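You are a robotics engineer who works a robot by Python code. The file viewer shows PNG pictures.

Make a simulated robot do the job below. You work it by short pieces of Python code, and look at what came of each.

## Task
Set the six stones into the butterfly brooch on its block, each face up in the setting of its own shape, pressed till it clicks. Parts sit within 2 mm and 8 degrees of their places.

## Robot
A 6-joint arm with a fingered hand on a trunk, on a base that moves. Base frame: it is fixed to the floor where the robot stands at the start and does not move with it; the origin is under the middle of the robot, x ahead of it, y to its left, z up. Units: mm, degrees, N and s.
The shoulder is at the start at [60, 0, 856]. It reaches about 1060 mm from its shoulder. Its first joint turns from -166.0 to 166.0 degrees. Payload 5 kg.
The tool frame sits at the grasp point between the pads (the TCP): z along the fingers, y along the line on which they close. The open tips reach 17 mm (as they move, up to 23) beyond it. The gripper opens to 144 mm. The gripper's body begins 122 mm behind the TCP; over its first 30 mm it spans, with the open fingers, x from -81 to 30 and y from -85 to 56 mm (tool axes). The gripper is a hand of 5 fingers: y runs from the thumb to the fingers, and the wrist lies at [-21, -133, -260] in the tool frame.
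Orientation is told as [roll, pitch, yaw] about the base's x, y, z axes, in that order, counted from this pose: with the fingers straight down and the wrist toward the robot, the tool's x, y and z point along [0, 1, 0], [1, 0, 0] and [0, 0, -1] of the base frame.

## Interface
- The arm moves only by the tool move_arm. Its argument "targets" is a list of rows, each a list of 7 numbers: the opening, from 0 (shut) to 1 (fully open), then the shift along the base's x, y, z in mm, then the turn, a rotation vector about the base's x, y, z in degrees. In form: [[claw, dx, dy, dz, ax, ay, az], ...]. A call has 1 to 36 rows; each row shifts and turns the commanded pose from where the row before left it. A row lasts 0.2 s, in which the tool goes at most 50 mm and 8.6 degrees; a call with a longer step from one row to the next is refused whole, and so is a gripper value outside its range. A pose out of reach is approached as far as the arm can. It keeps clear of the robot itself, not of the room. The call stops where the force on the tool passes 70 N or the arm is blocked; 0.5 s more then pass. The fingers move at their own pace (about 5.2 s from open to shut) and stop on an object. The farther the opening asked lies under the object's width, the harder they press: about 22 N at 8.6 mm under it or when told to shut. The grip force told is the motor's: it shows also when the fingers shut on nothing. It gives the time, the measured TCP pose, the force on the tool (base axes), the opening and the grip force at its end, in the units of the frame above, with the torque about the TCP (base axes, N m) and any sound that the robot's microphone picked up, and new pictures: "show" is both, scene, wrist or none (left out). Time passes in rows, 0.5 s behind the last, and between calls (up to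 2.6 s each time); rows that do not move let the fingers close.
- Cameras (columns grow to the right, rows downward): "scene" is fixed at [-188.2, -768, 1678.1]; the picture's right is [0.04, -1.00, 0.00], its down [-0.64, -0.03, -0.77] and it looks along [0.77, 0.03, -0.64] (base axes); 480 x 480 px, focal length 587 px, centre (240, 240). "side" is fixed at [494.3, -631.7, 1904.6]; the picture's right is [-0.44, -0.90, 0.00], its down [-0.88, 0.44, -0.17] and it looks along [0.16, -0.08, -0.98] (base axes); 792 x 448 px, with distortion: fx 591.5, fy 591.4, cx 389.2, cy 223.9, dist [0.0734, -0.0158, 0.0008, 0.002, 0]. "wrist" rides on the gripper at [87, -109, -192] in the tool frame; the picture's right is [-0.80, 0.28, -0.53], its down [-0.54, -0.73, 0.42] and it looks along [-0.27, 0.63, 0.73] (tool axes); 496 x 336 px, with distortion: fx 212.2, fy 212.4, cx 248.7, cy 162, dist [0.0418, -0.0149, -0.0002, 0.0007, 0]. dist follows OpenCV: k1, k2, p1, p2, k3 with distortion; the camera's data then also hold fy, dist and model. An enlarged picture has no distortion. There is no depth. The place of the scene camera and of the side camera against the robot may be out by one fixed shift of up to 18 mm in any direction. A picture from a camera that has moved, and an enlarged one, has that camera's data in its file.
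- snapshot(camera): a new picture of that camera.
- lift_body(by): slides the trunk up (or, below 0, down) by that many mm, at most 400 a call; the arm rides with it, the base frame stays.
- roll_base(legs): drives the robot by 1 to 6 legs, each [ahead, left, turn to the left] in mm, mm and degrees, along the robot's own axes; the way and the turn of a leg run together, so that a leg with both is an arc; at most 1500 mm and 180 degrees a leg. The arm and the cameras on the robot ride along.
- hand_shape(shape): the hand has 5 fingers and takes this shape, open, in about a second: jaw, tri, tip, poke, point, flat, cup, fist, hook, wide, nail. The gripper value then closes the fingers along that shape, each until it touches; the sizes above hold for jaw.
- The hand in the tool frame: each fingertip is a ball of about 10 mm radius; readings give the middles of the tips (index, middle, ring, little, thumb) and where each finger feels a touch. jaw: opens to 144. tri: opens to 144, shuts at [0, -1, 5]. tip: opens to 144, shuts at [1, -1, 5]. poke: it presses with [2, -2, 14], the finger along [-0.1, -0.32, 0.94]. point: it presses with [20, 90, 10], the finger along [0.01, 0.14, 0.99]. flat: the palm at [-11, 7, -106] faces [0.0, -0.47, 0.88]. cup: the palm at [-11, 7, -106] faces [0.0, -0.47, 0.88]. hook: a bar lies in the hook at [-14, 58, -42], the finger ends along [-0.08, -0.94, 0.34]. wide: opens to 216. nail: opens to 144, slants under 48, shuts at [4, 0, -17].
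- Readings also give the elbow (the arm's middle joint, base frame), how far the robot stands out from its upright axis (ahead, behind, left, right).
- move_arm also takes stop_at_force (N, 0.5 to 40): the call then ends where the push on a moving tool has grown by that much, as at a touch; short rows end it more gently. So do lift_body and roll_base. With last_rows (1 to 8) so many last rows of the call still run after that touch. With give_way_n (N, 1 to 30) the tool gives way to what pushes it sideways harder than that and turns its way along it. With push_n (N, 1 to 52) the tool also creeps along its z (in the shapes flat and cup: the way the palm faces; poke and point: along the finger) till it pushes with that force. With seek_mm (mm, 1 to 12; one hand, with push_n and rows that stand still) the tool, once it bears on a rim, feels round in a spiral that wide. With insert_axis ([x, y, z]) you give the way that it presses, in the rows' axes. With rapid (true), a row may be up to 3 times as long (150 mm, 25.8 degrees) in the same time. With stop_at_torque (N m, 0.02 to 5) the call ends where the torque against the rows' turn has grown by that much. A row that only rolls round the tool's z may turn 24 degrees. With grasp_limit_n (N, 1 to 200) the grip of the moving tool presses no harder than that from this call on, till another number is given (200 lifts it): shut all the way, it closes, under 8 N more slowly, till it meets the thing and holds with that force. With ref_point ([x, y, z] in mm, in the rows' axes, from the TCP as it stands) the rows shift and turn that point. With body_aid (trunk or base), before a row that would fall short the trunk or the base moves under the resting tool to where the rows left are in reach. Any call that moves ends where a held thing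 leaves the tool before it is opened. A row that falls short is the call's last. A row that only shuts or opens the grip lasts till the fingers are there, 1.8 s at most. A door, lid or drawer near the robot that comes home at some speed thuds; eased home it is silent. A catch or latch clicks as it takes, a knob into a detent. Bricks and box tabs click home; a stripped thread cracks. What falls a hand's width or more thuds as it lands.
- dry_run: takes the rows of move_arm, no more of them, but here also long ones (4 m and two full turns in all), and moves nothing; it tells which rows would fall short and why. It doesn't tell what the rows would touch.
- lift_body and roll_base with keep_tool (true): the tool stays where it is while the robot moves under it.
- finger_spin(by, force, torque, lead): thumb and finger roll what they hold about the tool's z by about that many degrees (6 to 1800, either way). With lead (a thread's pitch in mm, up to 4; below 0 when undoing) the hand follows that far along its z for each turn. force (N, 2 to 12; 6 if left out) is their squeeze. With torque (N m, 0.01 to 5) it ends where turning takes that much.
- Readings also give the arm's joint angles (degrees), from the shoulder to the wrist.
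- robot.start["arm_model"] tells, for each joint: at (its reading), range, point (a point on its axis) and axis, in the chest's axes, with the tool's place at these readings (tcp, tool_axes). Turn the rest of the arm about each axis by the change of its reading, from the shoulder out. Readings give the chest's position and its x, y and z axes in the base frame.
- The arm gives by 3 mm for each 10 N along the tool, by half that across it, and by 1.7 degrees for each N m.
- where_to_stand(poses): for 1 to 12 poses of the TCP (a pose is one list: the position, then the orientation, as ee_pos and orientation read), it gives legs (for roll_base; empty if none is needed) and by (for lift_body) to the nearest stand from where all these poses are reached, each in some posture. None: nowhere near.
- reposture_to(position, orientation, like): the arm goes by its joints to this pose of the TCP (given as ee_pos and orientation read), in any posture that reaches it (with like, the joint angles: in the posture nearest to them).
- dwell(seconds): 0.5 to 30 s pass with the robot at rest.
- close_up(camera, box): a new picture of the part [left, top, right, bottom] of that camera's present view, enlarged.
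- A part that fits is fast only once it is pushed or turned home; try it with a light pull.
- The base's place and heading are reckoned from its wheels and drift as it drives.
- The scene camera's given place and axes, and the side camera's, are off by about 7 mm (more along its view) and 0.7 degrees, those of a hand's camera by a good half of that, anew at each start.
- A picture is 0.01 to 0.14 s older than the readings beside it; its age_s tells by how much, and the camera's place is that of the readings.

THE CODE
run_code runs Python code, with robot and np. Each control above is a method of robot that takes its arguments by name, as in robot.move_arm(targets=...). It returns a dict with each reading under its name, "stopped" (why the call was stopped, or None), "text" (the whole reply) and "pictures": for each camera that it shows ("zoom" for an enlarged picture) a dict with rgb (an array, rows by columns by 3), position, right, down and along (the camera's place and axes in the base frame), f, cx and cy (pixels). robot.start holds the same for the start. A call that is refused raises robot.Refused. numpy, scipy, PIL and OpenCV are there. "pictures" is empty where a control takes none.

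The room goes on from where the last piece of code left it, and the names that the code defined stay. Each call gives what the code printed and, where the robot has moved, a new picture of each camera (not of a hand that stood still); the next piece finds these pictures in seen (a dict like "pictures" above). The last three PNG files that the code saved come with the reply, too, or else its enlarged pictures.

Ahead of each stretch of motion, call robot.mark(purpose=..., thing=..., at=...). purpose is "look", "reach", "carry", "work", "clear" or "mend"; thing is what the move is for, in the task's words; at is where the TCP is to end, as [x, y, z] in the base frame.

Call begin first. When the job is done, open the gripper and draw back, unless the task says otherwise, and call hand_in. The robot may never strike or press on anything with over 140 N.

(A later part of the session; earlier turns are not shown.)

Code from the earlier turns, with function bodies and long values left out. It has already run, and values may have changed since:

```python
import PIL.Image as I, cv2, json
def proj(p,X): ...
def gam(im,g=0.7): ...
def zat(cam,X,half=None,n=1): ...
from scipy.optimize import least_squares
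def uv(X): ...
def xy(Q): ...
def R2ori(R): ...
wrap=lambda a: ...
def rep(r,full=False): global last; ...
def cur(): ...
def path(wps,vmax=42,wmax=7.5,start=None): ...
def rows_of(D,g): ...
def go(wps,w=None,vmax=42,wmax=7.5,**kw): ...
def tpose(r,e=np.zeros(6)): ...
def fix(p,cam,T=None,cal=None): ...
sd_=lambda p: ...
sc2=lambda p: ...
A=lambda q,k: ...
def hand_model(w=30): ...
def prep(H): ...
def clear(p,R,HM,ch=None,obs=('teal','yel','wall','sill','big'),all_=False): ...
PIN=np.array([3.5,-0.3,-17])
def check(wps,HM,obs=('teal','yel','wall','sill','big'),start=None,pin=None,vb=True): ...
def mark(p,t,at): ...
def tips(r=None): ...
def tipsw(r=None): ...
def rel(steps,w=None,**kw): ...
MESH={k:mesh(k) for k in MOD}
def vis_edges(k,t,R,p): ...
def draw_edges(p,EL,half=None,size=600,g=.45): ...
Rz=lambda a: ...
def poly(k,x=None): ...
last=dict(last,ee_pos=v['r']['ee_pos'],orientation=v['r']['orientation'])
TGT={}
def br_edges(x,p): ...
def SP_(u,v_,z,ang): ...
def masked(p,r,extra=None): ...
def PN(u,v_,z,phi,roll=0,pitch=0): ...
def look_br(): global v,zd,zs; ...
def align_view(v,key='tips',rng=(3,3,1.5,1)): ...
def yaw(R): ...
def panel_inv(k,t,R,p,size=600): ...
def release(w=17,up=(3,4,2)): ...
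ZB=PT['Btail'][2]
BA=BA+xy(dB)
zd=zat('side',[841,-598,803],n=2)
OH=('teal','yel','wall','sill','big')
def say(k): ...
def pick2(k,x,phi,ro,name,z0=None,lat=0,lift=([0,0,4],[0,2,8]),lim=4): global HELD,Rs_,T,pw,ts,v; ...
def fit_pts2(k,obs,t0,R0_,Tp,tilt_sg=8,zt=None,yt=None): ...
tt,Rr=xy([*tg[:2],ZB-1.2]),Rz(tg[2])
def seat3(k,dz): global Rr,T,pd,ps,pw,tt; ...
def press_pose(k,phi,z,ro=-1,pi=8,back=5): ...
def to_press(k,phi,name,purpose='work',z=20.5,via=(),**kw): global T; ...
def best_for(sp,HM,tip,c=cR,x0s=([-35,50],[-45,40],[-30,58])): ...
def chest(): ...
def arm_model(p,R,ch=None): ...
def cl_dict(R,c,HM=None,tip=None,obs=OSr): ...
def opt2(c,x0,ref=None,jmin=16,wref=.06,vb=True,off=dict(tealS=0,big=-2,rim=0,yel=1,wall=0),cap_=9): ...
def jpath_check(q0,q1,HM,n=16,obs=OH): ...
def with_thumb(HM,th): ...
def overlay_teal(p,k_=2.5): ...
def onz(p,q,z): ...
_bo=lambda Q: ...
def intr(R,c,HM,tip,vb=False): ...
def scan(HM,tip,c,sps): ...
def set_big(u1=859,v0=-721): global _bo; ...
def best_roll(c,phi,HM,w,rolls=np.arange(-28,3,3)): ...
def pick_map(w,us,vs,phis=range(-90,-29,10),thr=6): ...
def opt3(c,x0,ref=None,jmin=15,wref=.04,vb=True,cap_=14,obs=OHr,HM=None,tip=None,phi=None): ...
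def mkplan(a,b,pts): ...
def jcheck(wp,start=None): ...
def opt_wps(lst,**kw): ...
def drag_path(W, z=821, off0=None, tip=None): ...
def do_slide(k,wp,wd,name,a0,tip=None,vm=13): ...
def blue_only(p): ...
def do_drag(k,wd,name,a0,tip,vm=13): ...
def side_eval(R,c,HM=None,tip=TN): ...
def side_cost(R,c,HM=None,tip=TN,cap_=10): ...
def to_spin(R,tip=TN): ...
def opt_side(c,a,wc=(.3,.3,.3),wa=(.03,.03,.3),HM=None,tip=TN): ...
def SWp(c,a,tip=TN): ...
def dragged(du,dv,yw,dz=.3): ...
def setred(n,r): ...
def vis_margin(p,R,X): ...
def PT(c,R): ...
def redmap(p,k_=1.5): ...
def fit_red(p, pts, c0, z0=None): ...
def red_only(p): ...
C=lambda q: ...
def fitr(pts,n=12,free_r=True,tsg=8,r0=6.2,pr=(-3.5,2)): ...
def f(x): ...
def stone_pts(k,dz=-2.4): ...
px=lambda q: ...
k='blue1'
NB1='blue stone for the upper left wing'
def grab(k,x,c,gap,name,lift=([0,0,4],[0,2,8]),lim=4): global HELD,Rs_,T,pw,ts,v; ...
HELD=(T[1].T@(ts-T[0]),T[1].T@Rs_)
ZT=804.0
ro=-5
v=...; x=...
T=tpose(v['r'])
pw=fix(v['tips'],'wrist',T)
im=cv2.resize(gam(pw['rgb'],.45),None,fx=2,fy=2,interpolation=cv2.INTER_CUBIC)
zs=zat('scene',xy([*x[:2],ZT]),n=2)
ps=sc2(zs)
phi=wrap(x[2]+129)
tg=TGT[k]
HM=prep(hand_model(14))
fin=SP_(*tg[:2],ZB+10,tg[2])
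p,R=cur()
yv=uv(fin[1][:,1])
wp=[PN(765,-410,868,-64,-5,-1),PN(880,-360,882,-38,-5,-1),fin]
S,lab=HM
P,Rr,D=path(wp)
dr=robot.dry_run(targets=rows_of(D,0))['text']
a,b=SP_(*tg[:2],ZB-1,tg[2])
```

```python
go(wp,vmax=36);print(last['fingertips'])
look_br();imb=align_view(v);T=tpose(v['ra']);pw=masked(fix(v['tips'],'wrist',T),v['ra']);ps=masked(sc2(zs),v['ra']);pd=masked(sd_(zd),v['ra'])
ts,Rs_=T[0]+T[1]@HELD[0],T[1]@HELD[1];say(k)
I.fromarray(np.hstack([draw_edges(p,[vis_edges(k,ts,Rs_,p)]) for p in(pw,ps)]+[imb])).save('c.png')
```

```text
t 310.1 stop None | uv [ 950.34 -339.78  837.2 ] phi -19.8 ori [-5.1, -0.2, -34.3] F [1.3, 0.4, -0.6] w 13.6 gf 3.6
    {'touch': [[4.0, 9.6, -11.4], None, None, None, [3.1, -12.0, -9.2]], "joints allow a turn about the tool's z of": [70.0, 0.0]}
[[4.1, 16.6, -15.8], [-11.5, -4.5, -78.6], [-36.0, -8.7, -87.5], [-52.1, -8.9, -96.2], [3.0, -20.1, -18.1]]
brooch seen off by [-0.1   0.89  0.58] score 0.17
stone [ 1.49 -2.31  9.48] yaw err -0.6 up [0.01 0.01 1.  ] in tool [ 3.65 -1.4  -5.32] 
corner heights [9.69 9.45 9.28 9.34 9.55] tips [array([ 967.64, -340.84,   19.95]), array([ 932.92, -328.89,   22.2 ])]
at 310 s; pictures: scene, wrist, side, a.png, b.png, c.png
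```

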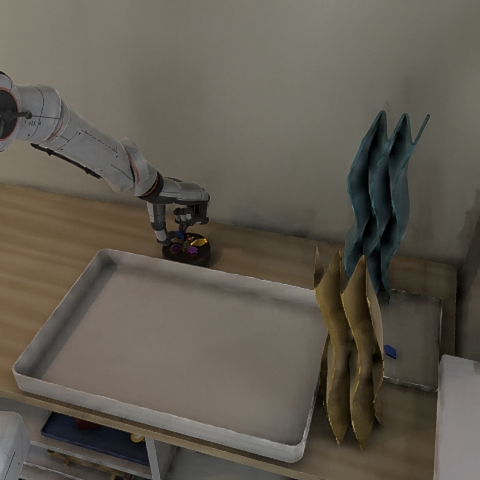

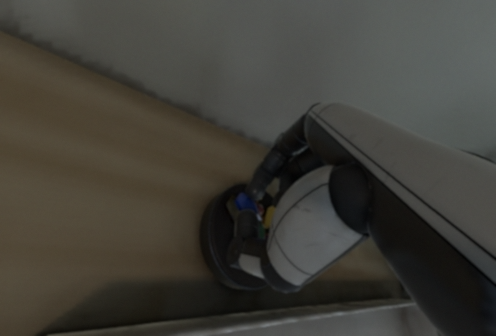

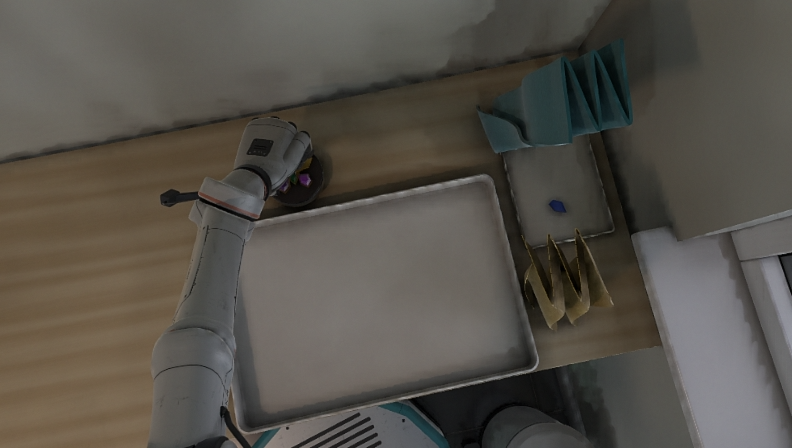

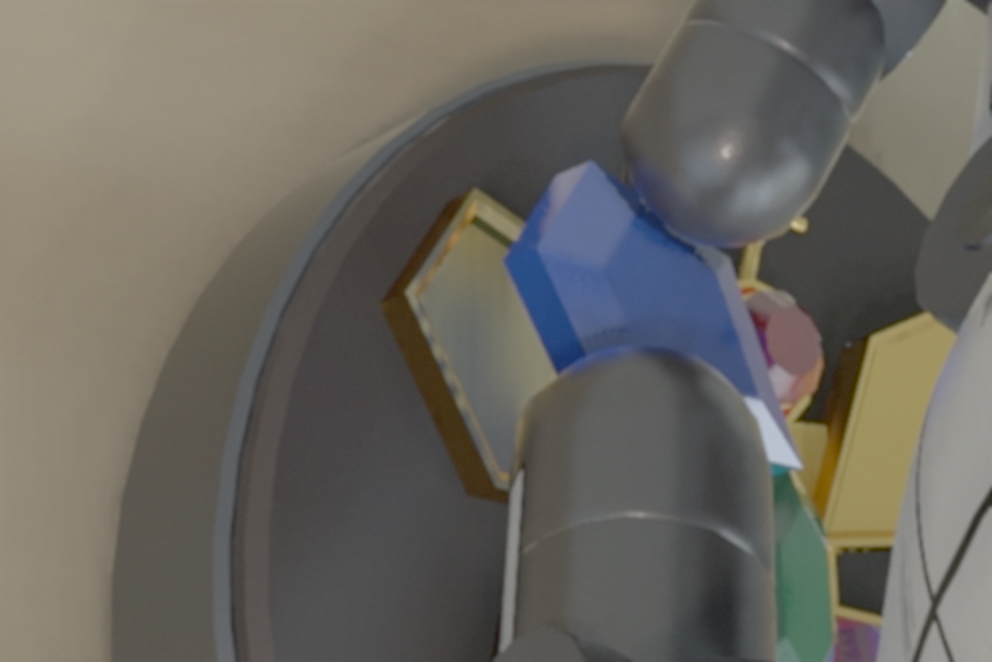

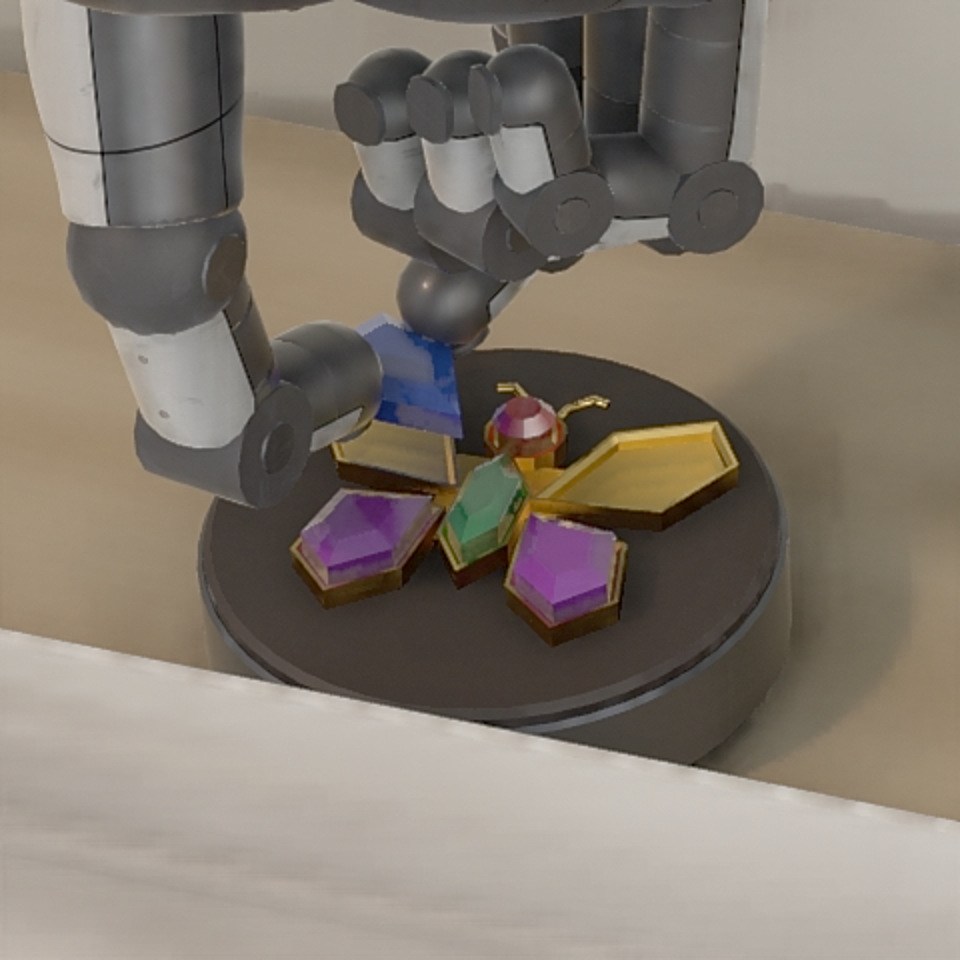

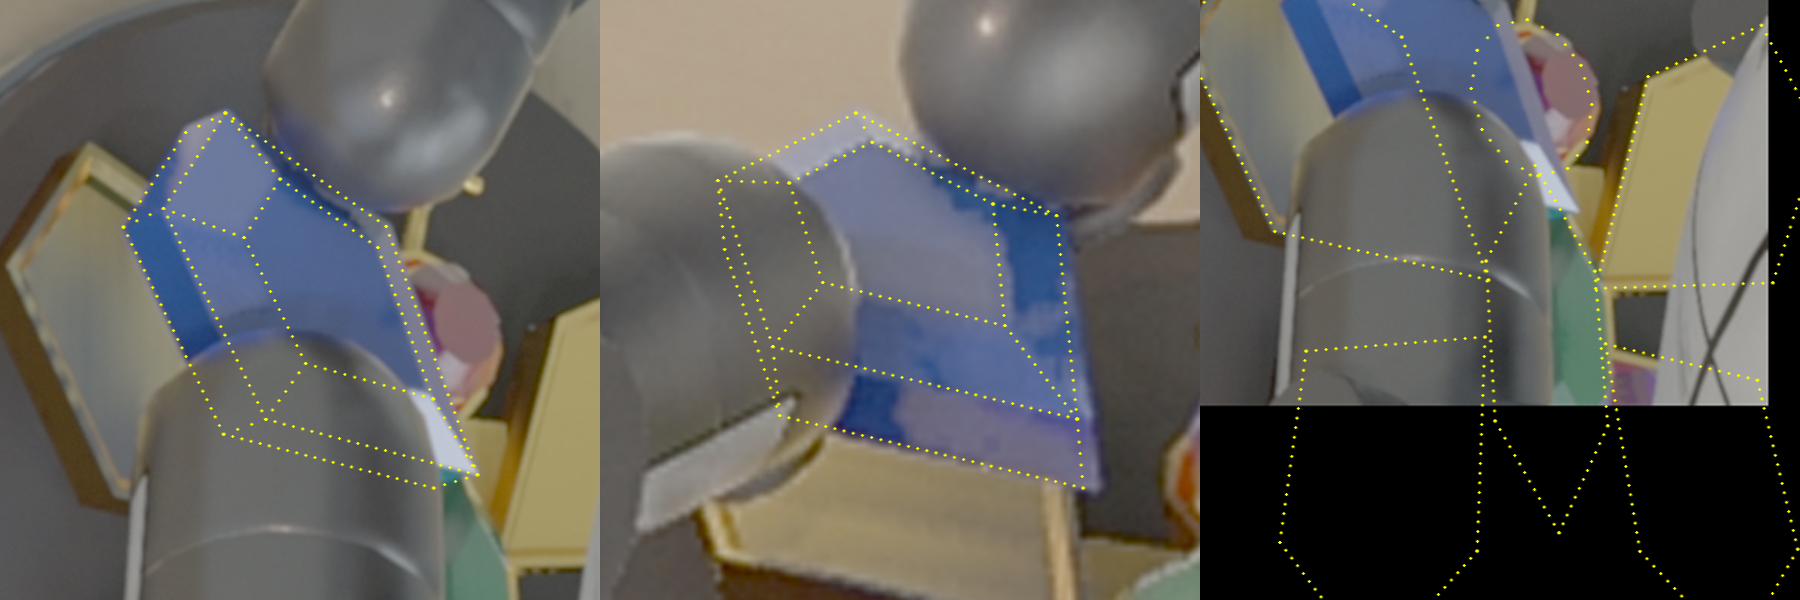

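```python
def realign(pts):
    global T,pw
    X=np.array([xy(onz(pw,q,ZB)) for q in pts]);Y=np.array([BA[np.linalg.norm(BA-x_,axis=1).argmin()] for x_ in X]);c=Y.mean(0)
    f=lambda a:np.r_[(((X-c)@Rz(a[2]).T+c+[a[0],a[1],0]-Y)[:,:2]).ravel()/.2,a[2]/1.]
    s=least_squares(f,[0,0,0]);a=s.x;print('realign',uv([a[0],a[1],0])[:2],a[2].round(2),'res mm',(s.fun[:-1]*.2).round(2))
    r=dict(v['ra']);r['ee_pos']=list(Rz(a[2])@(T[0]-c)+c+[a[0],a[1],0]);r['orientation']=list(R2ori(Rz(a[2])@T[1]));v['ra']=r;T=tpose(r);pw=masked(fix(v['tips'],'wrist',T),r)
inv=panel_inv(k,ts,Rs_,ps)
realign([A(q,2) for q in((475,188),(404,292),(497,489),(868,337),(826,546))])
obs=[(pw,i,A(q,2),1) for i,q in((7,(591,160)),(2,(558,173)),(3,(505,259)),(8,(540,248)),(13,(606,266)),(6,(730,258)),(5,(803,468)))]+[(ps,i,inv(q),.7) for i,q in((7,(858,105)),(5,(1094,418)),(0,(1100,492)),(6,(1072,217)))]
ts,Rs_=fit_pts2(k,obs,ts,Rs_,T,zt=(-4,2),yt=(-1.6,1.5));say(k)
I.fromarray(np.hstack([draw_edges(p,[vis_edges(k,ts,Rs_,p)]) for p in(pw,ps)]+[draw_edges(ps,[br_edges([0,0],ps)],half=130)])).save('c.png')
```

```text
realign [0.17 0.17] 0.13 res mm [ 0.28 -0.11  0.1   0.13 -0.04  0.18 -0.23  0.7  -0.12 -0.9 ]
res [ 0.8  1.   0.8  1.7  0.5 -0.6 -0.4 -1.8  0.4  1.6 -1.  -1.1 -0.2 -1.4  0.9  1.4 -0.6  1.2 -0.1 -0.5 -1.6 -1.  -0.1 -0.3  0.1 -0.4  0.6]
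stone [ 2.17 -2.85  8.99] yaw err 0.3 up [-0.03  0.02  1.  ] in tool [ 3.21 -0.67 -4.78] 
corner heights [8.93 9.3  9.22 8.89 8.64] tips [array([ 967.81, -340.63,   19.95]), array([ 933.06, -328.76,   22.2 ])]
at 310 s; pictures: c.png
```

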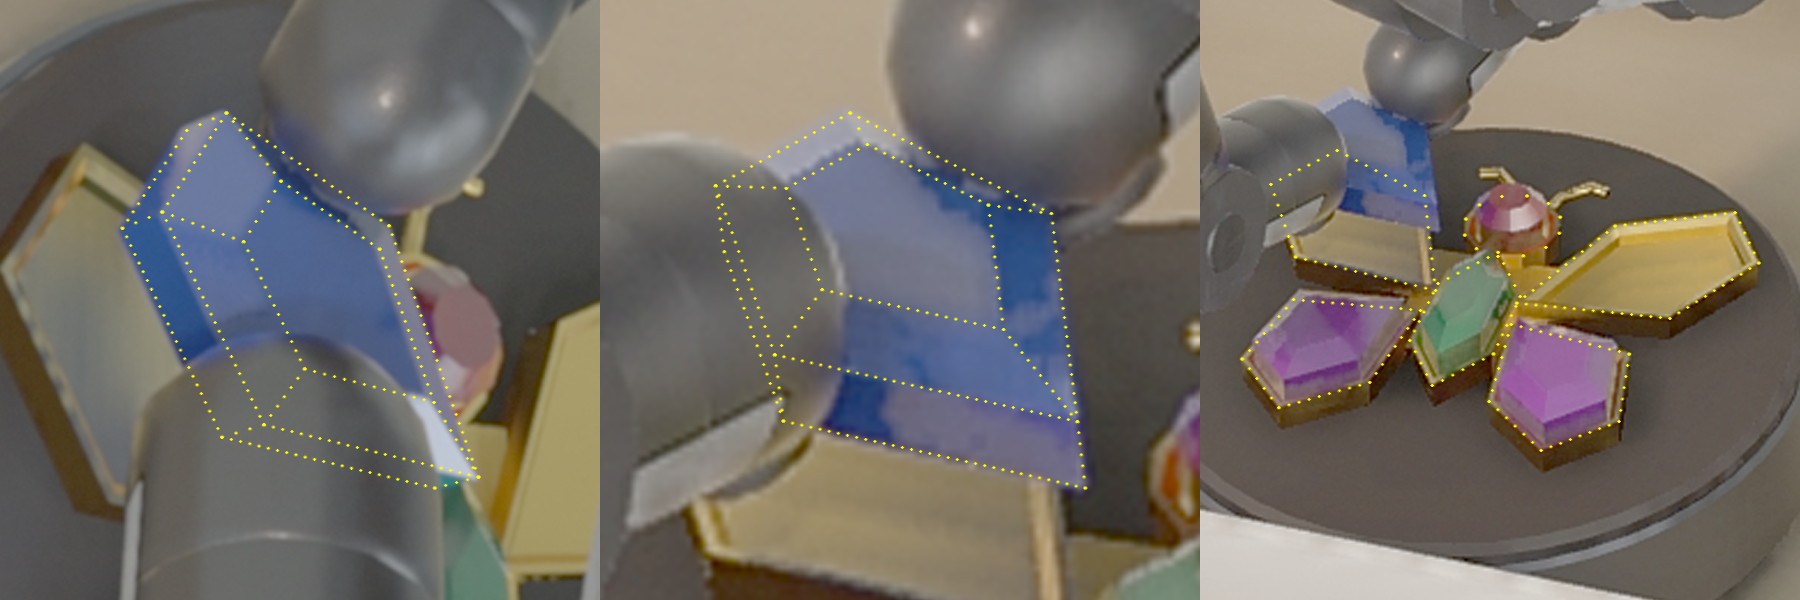

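```python
HELD=(T[1].T@(ts-T[0]),T[1].T@Rs_)
rel([[-1.1,1.5,-2.5],[-1,1.25,-3],[0,0,-1.8]],stop_at_force=2.5)
seat3(k,1.7);ts,Rs_=T[0]+T[1]@HELD[0],T[1]@HELD[1]
```

```text
t 311.1 stop None | uv [ 948.08 -335.82  828.  ] phi -20.0 ori [-4.7, -0.7, -34.5] F [0.6, -0.3, -0.3] w 13.6 gf 4.0
    {'touch': [[3.4, 9.7, -11.2], None, None, None, [3.4, -11.7, -9.6]], "joints allow a turn about the tool's z of": [70.0, 0.0]}
brooch seen off by [ 0.05  1.32 -0.16] score 0.17
by HELD [-0.35 -0.48  1.72] tips [array([16.4, -4.6, 12.8]), array([-18.5,   7. ,  14.8])]
at 311 s; pictures: scene, wrist, side, a.png, b.png, c.png
```

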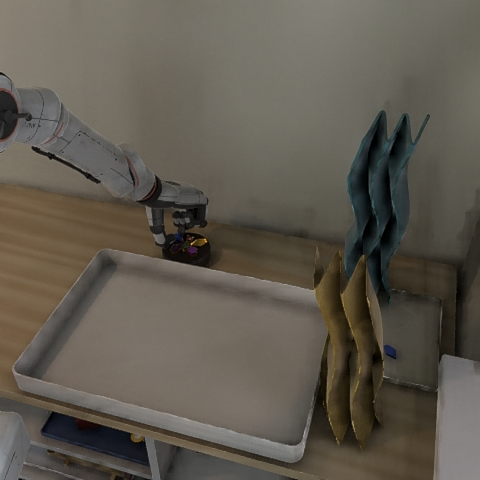

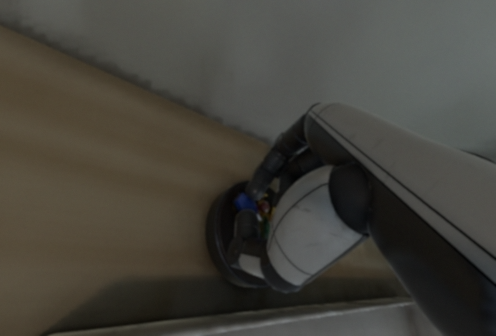

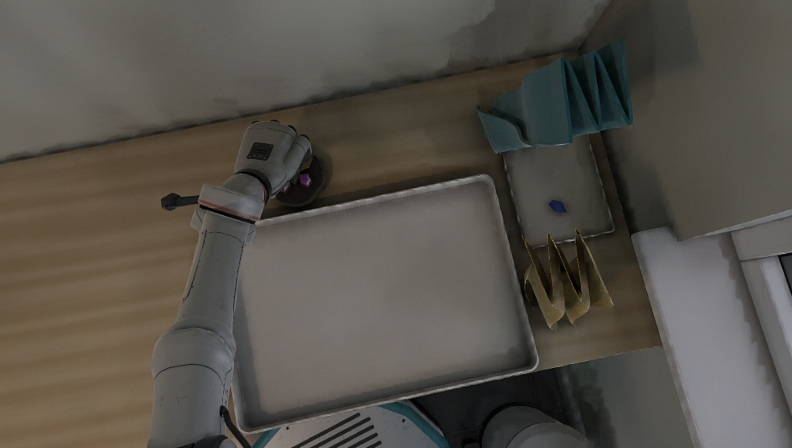

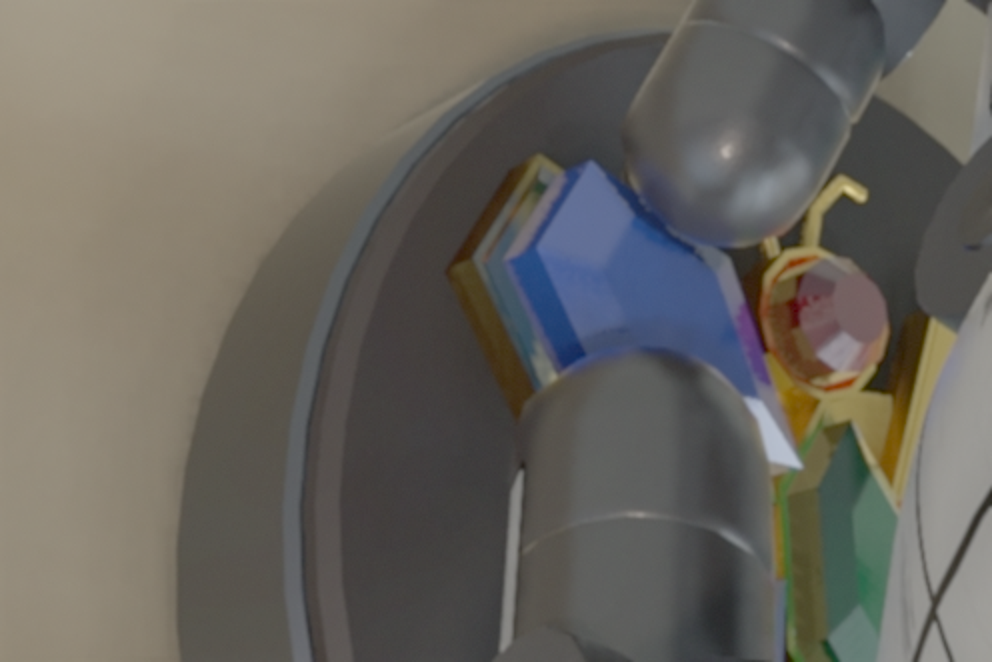

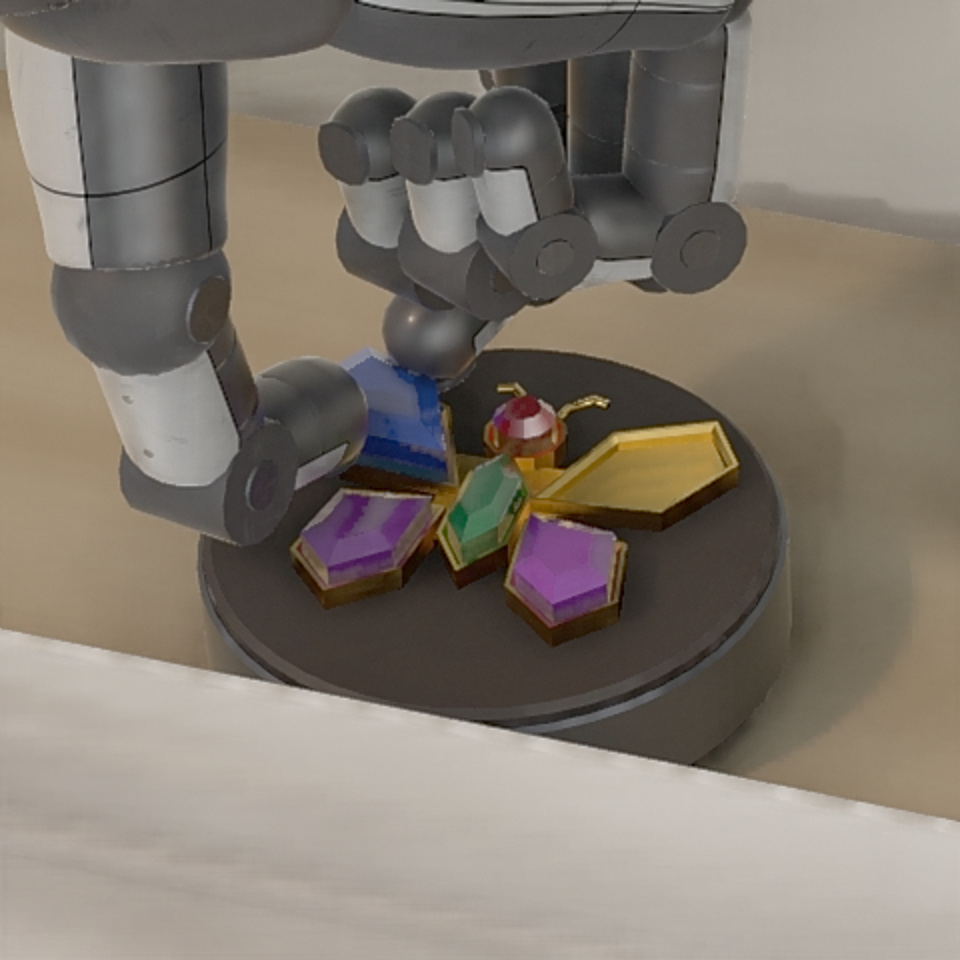

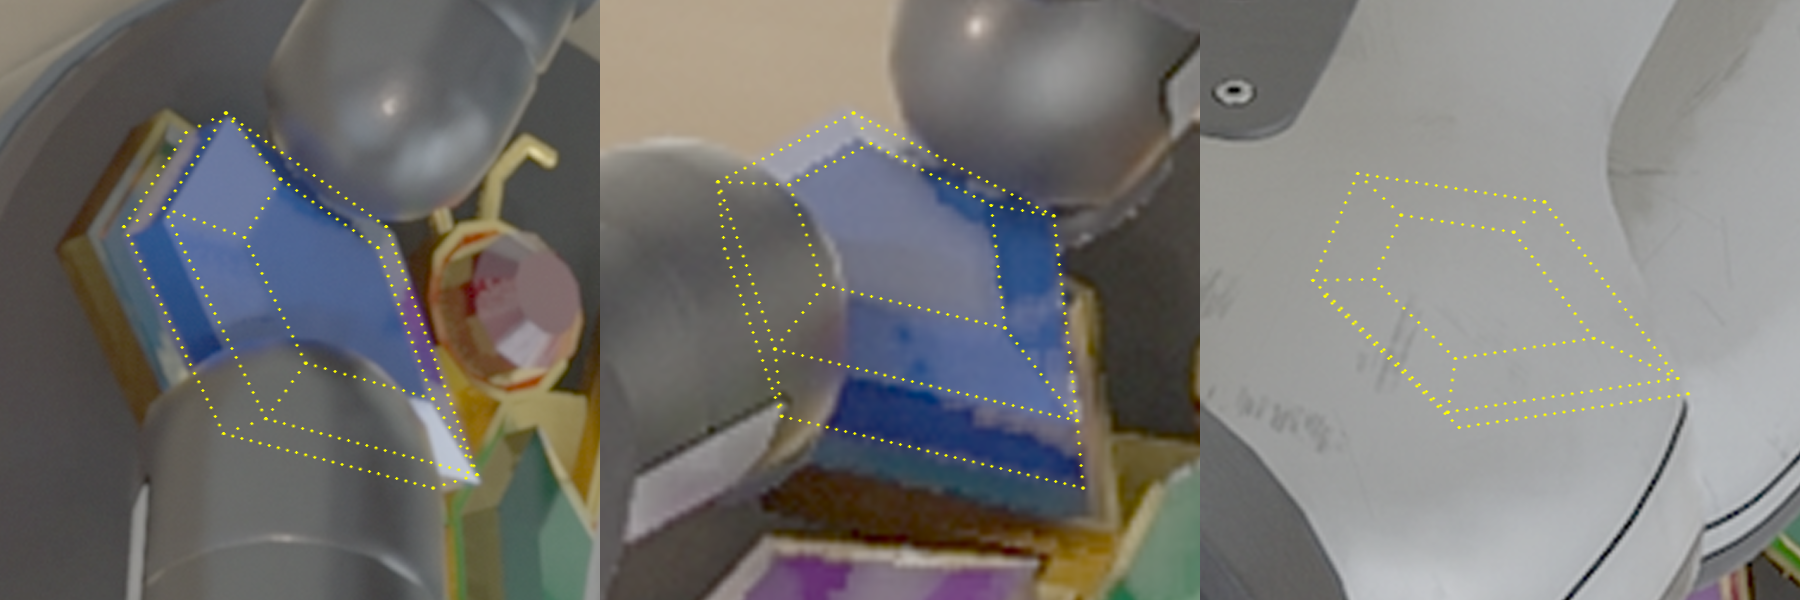

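```python
rel([[.3,.1,-.9],[0,0,-.8],[0,0,-.7]],stop_at_force=2)
seat3(k,-.8)
```

```text
t 312.4 stop stopped in row 3: the force on the tool changed by as much as was asked; the commanded pose now lies on the row's line, as far along as the tool got | uv [ 948.3  -336.28  827.6 ] phi -20.0 ori [-4.8, -0.5, -34.5] F [0.7, -0.3, 0.6] w 14.2 gf 3.9
    {'touch': [[-0.1, 9.6, -8.7], None, None, None, [1.6, -11.9, -8.9]], "joints allow a turn about the tool's z of": [70.0, 0.0], 'stopped in row 3': "the force on the tool changed by as much as was asked; the commanded pose now lies on the row's line, as far along as the tool got"}
brooch seen off by [ 0.69 -0.47  2.2 ] score 0.19
by HELD [-0.03  0.74  0.13] tips [array([15.3, -2.8, 11.3]), array([-18.2,   8.4,  13.2])]
at 312 s; pictures: scene, wrist, side, a.png, b.png, c.png
```

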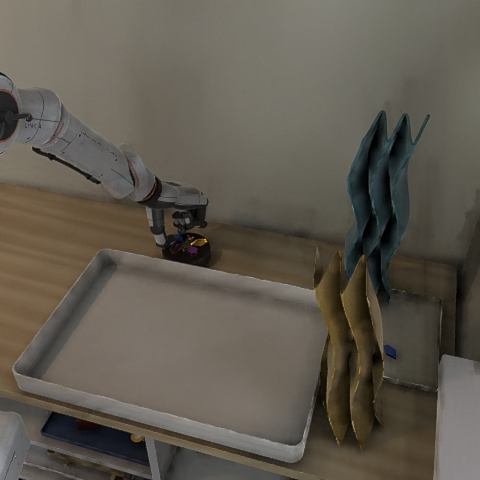

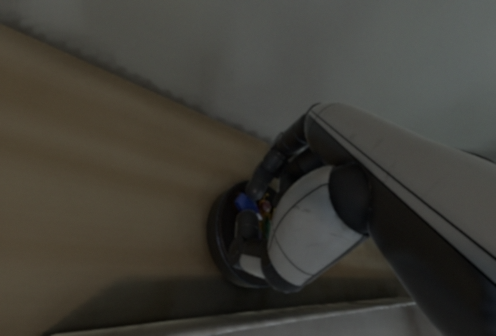

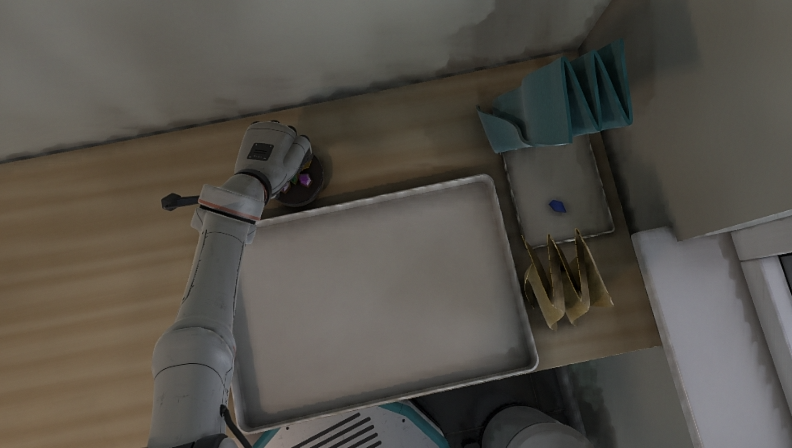

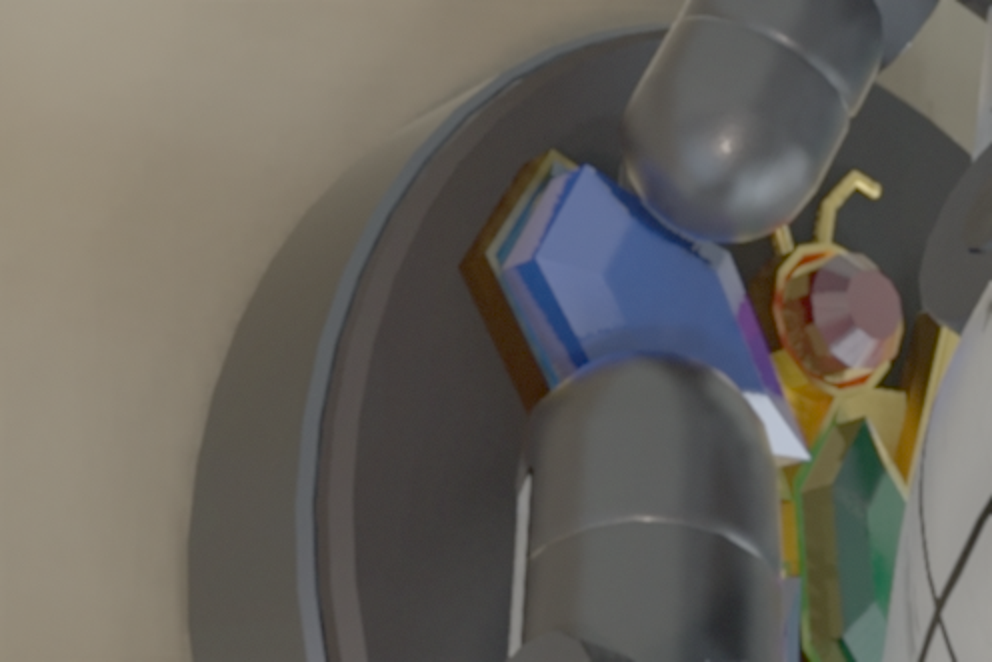

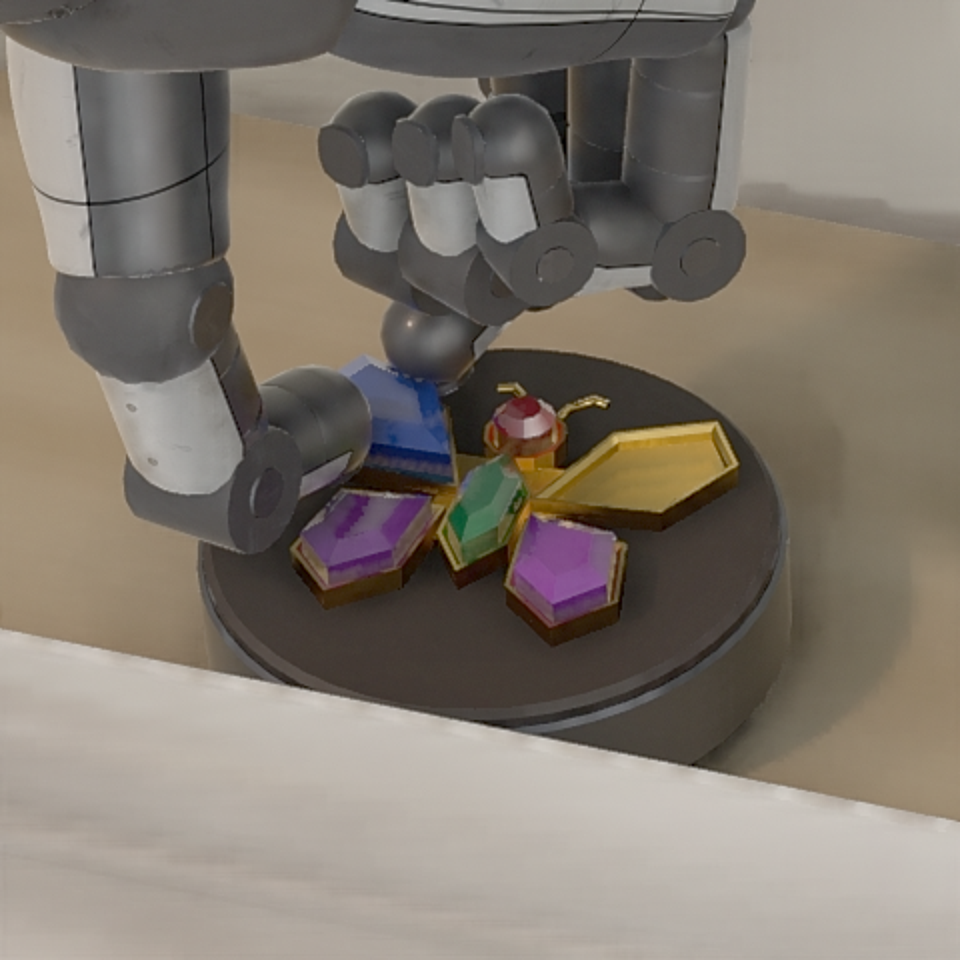

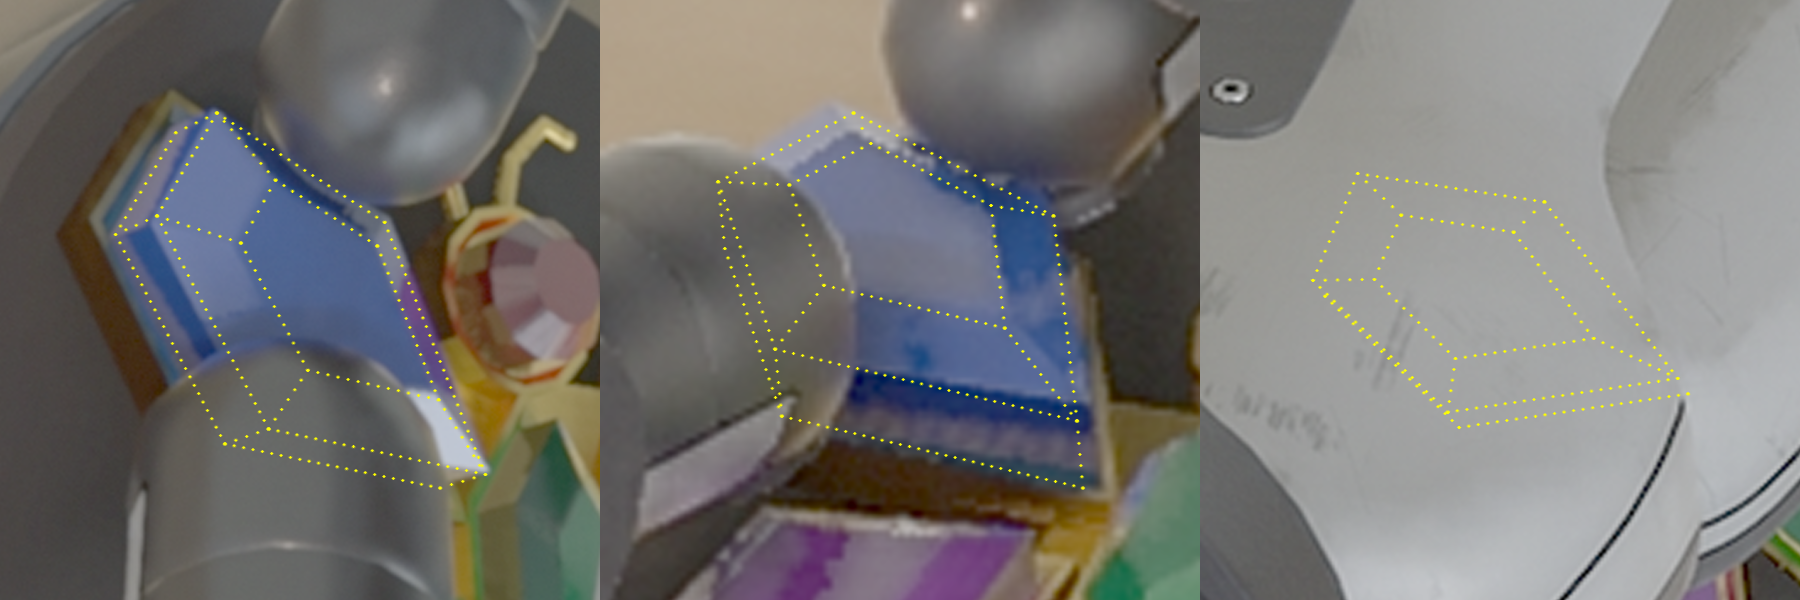

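```python
inv=panel_inv(k,tt,Rr,ps)
v['ra']=v['r'];T=tpose(v['ra']);pw=masked(fix(v['tips'],'wrist',T),v['ra'])
realign([A(q,2) for q in((553,149),(483,254))])
obs=[(pw,i,A(q,2),1) for i,q in((7,(586,164)),(2,(552,178)),(3,(501,268)),(8,(535,258)),(13,(604,271)),(6,(730,254)),(5,(810,459)))]+[(ps,i,inv(q),.6) for i,q in((7,(838,102)),(5,(1090,403)),(0,(1098,478)),(6,(1052,203)))]
ts,Rs_=fit_pts2(k,obs,tt,Rr,T,zt=(-4.5,2),yt=(-1,1.5));say(k)
print((uv(MESH[k][0][:5]@Rs_.T+ts)[:,:2]-poly(k,TGT[k])).round(2))
I.fromarray(np.hstack([draw_edges(p,[vis_edges(k,ts,Rs_,p)]) for p in(pw,ps)])).save('c.png')
```

```text
realign [ 0.37 -0.71] 0.07 res mm [ 0.17 -0.19 -0.17  0.19]
res [ 0.2  1.3  1.2  1.5  1.2 -0.9  0.2 -2.5  0.   1.9 -1.9 -0.6 -0.9 -0.3  0.3  1.6 -0.1  0.9  0.4 -1.7 -1.1 -1.1 -0.2 -0.3  0.5  0.   0.3]
stone [ 0.02 -0.28 -0.18] yaw err 3.1 up [-0.04  0.03  1.  ] in tool [ 2.93 -0.52 -4.45] 
corner heights [-0.02  0.34 -0.01 -0.54 -0.71] tips [array([ 964.31, -336.46,   11.3 ]), array([ 930.33, -326.58,   13.21])]
[[ 0.89 -0.86]
 [ 0.38  0.13]
 [-0.48  0.43]
 [-0.76 -0.07]
 [-0.21 -0.84]]
at 312 s; pictures: c.png
```

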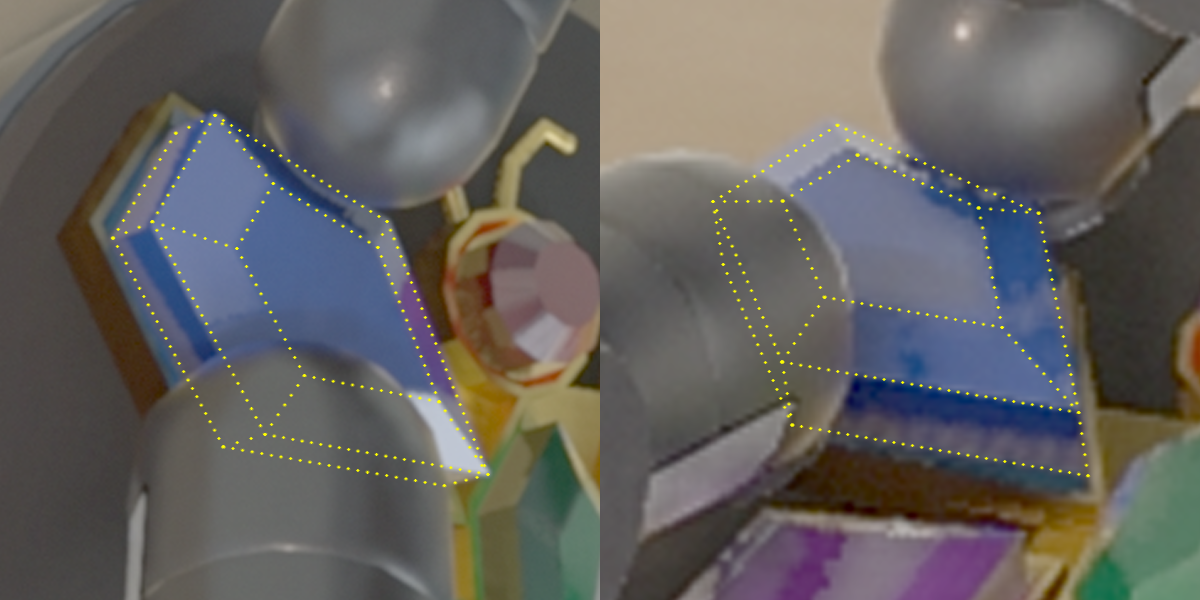

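```python
dRz=Rz(-2.5);d=(ts+dRz@(T[0]-ts))-T[0]+xy([0,.2,0])
rep(robot.move_arm(targets=[[0,*map(float,d/2),0,0,-1.25]]*2))
mark('clear',NB1,cur()[0]+[0,0,8]);release(w=19,up=(3,3,2));seat3(k,-1.2)
```

```text
t 313.1 stop None | uv [ 947.99 -336.25  827.7 ] phi -22.4 ori [-4.9, -0.4, -36.9] F [0.8, -1.3, 0.7] w 14.2 gf 3.5
    {'touch': [[0.5, 9.0, -8.7], None, None, None, [1.7, -12.0, -8.8]], "joints allow a turn about the tool's z of": [70.0, -10.0]}
t 314.7 stop None | uv [ 947.03 -337.74  835.3 ] phi -22.3 ori [-4.9, -0.4, -36.8] F [0.9, 0.3, 0.1] w 19.7 gf 0.1
    {"joints allow a turn about the tool's z of": [70.0, 0.0]}
[[4.0, 19.9, -15.7], [-11.9, -4.8, -67.1], [-35.3, -10.4, -79.1], [-51.7, -12.1, -88.3], [3.3, -21.8, -18.8]]
brooch seen off by [ 0.76 -0.93  0.47] score 0.22
by HELD [-1.58  0.78  8.57] tips [array([18. , -5.6, 19.5]), array([-20.7,  10.2,  22.4])]
at 315 s; pictures: scene, wrist, side, a.png, b.png, c.png
```

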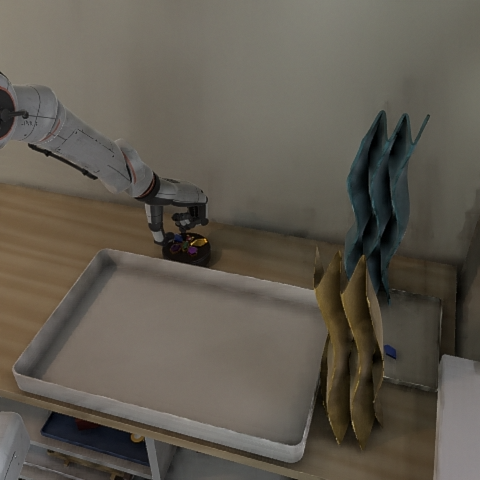

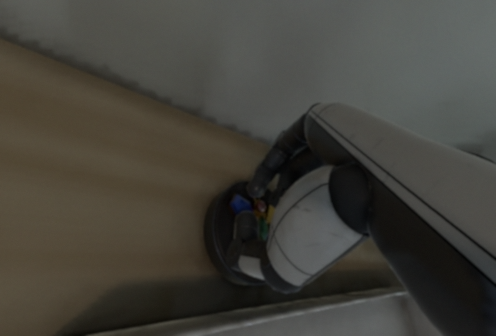

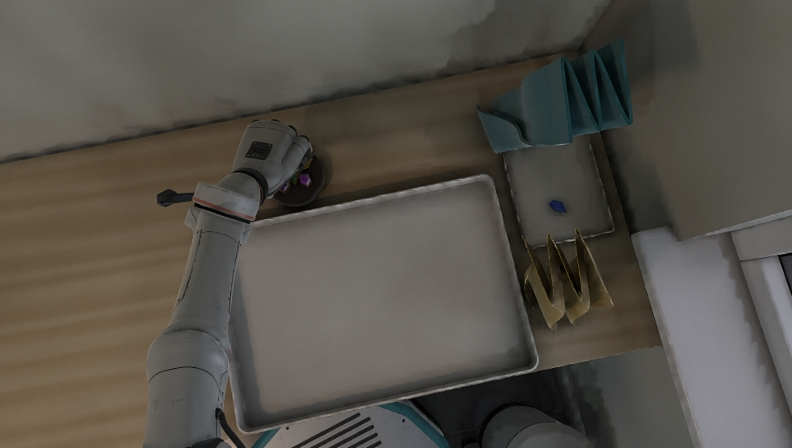

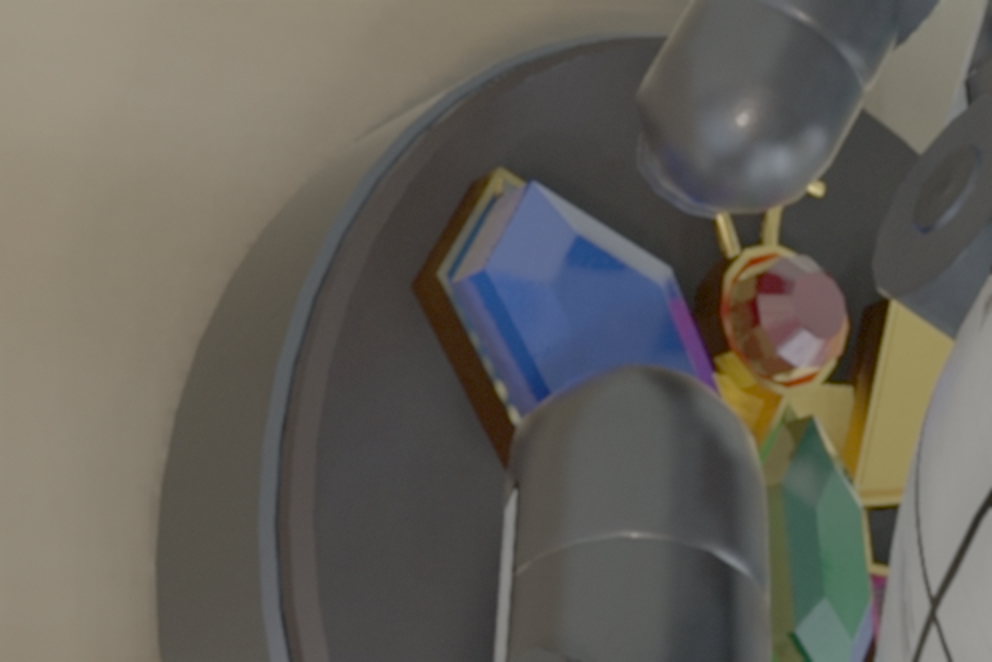

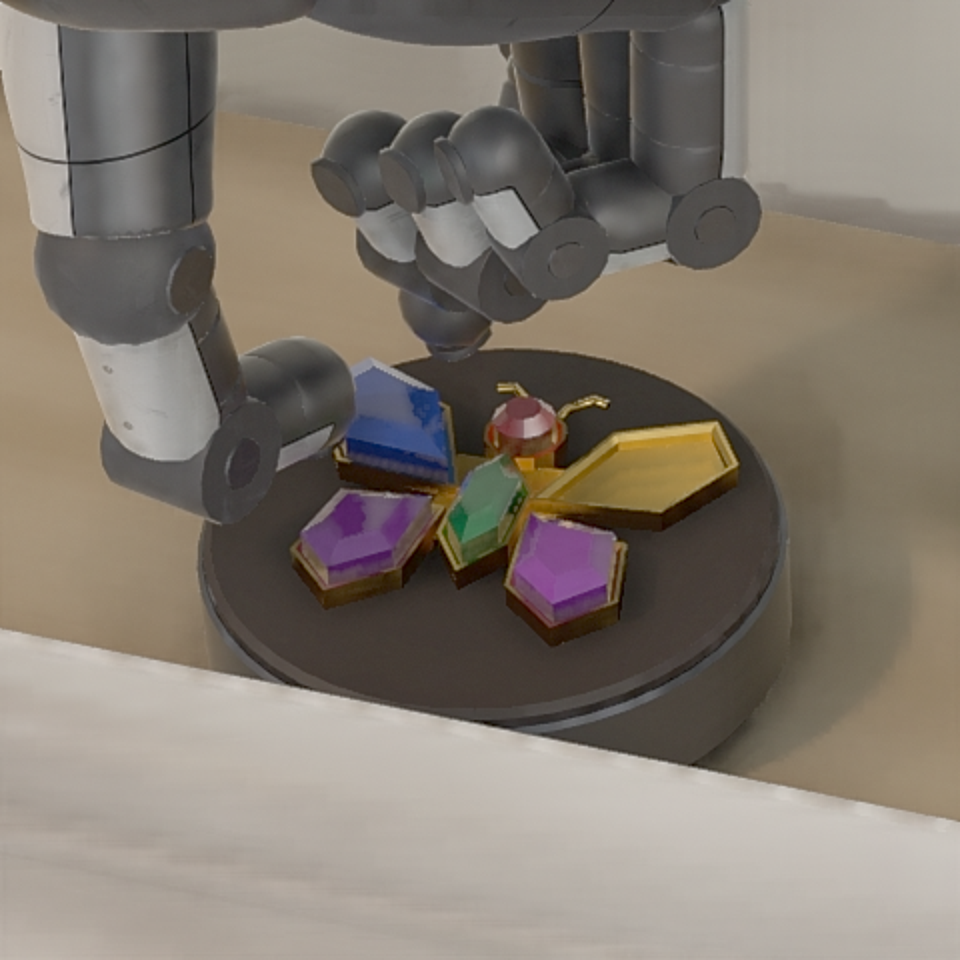

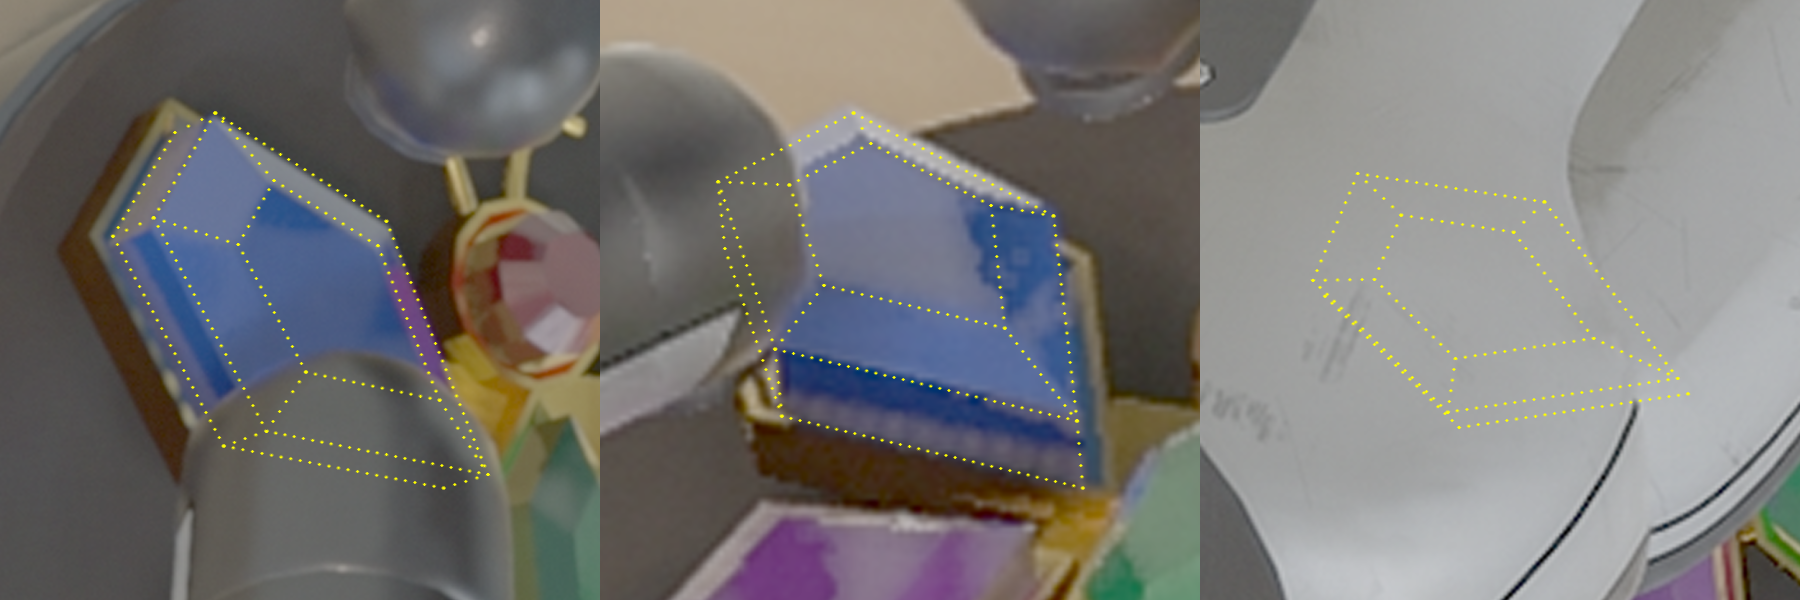

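```python
g_=press_pose(k,-45,21.5,back=1);J=jcheck([g_],start=T)
if abs(J[:,3]).max()<160 and abs(J[:,4]).min()>12:
    to_press(k,-45,NB1,z=21.5,back=1);seat3(k,-1.2)
```

```text
min |j5| 22 j4 124.0 153.0 j6 -102.0 -98.0 max step [0. 0. 1. 5. 3. 1.] end [ 16.  51.  80. 153. -40. -98.]
t 317.4 stop None | uv [ 940.45 -330.66  838.4 ] phi -44.9 ori [-0.8, 7.7, -59.4] F [1.0, 0.3, 0.9] w 0.2 gf 3.1
    {"joints allow a turn about the tool's z of": [30.0, -20.0]}
[[5.0, 6.7, -14.8], [-12.0, -5.3, -75.3], [-34.8, -8.8, -85.2], [-51.7, -10.1, -94.3], [2.6, -10.4, -18.0]]
brooch seen off by [-0.33  0.26 -0.03] score 0.18
by HELD [-5.73  5.25 11.  ] tips [array([ 1.8,  0.5, 19.9]), array([-11.6,  10.5,  25.4])]
at 317 s; pictures: scene, wrist, side, a.png, b.png, c.png
```

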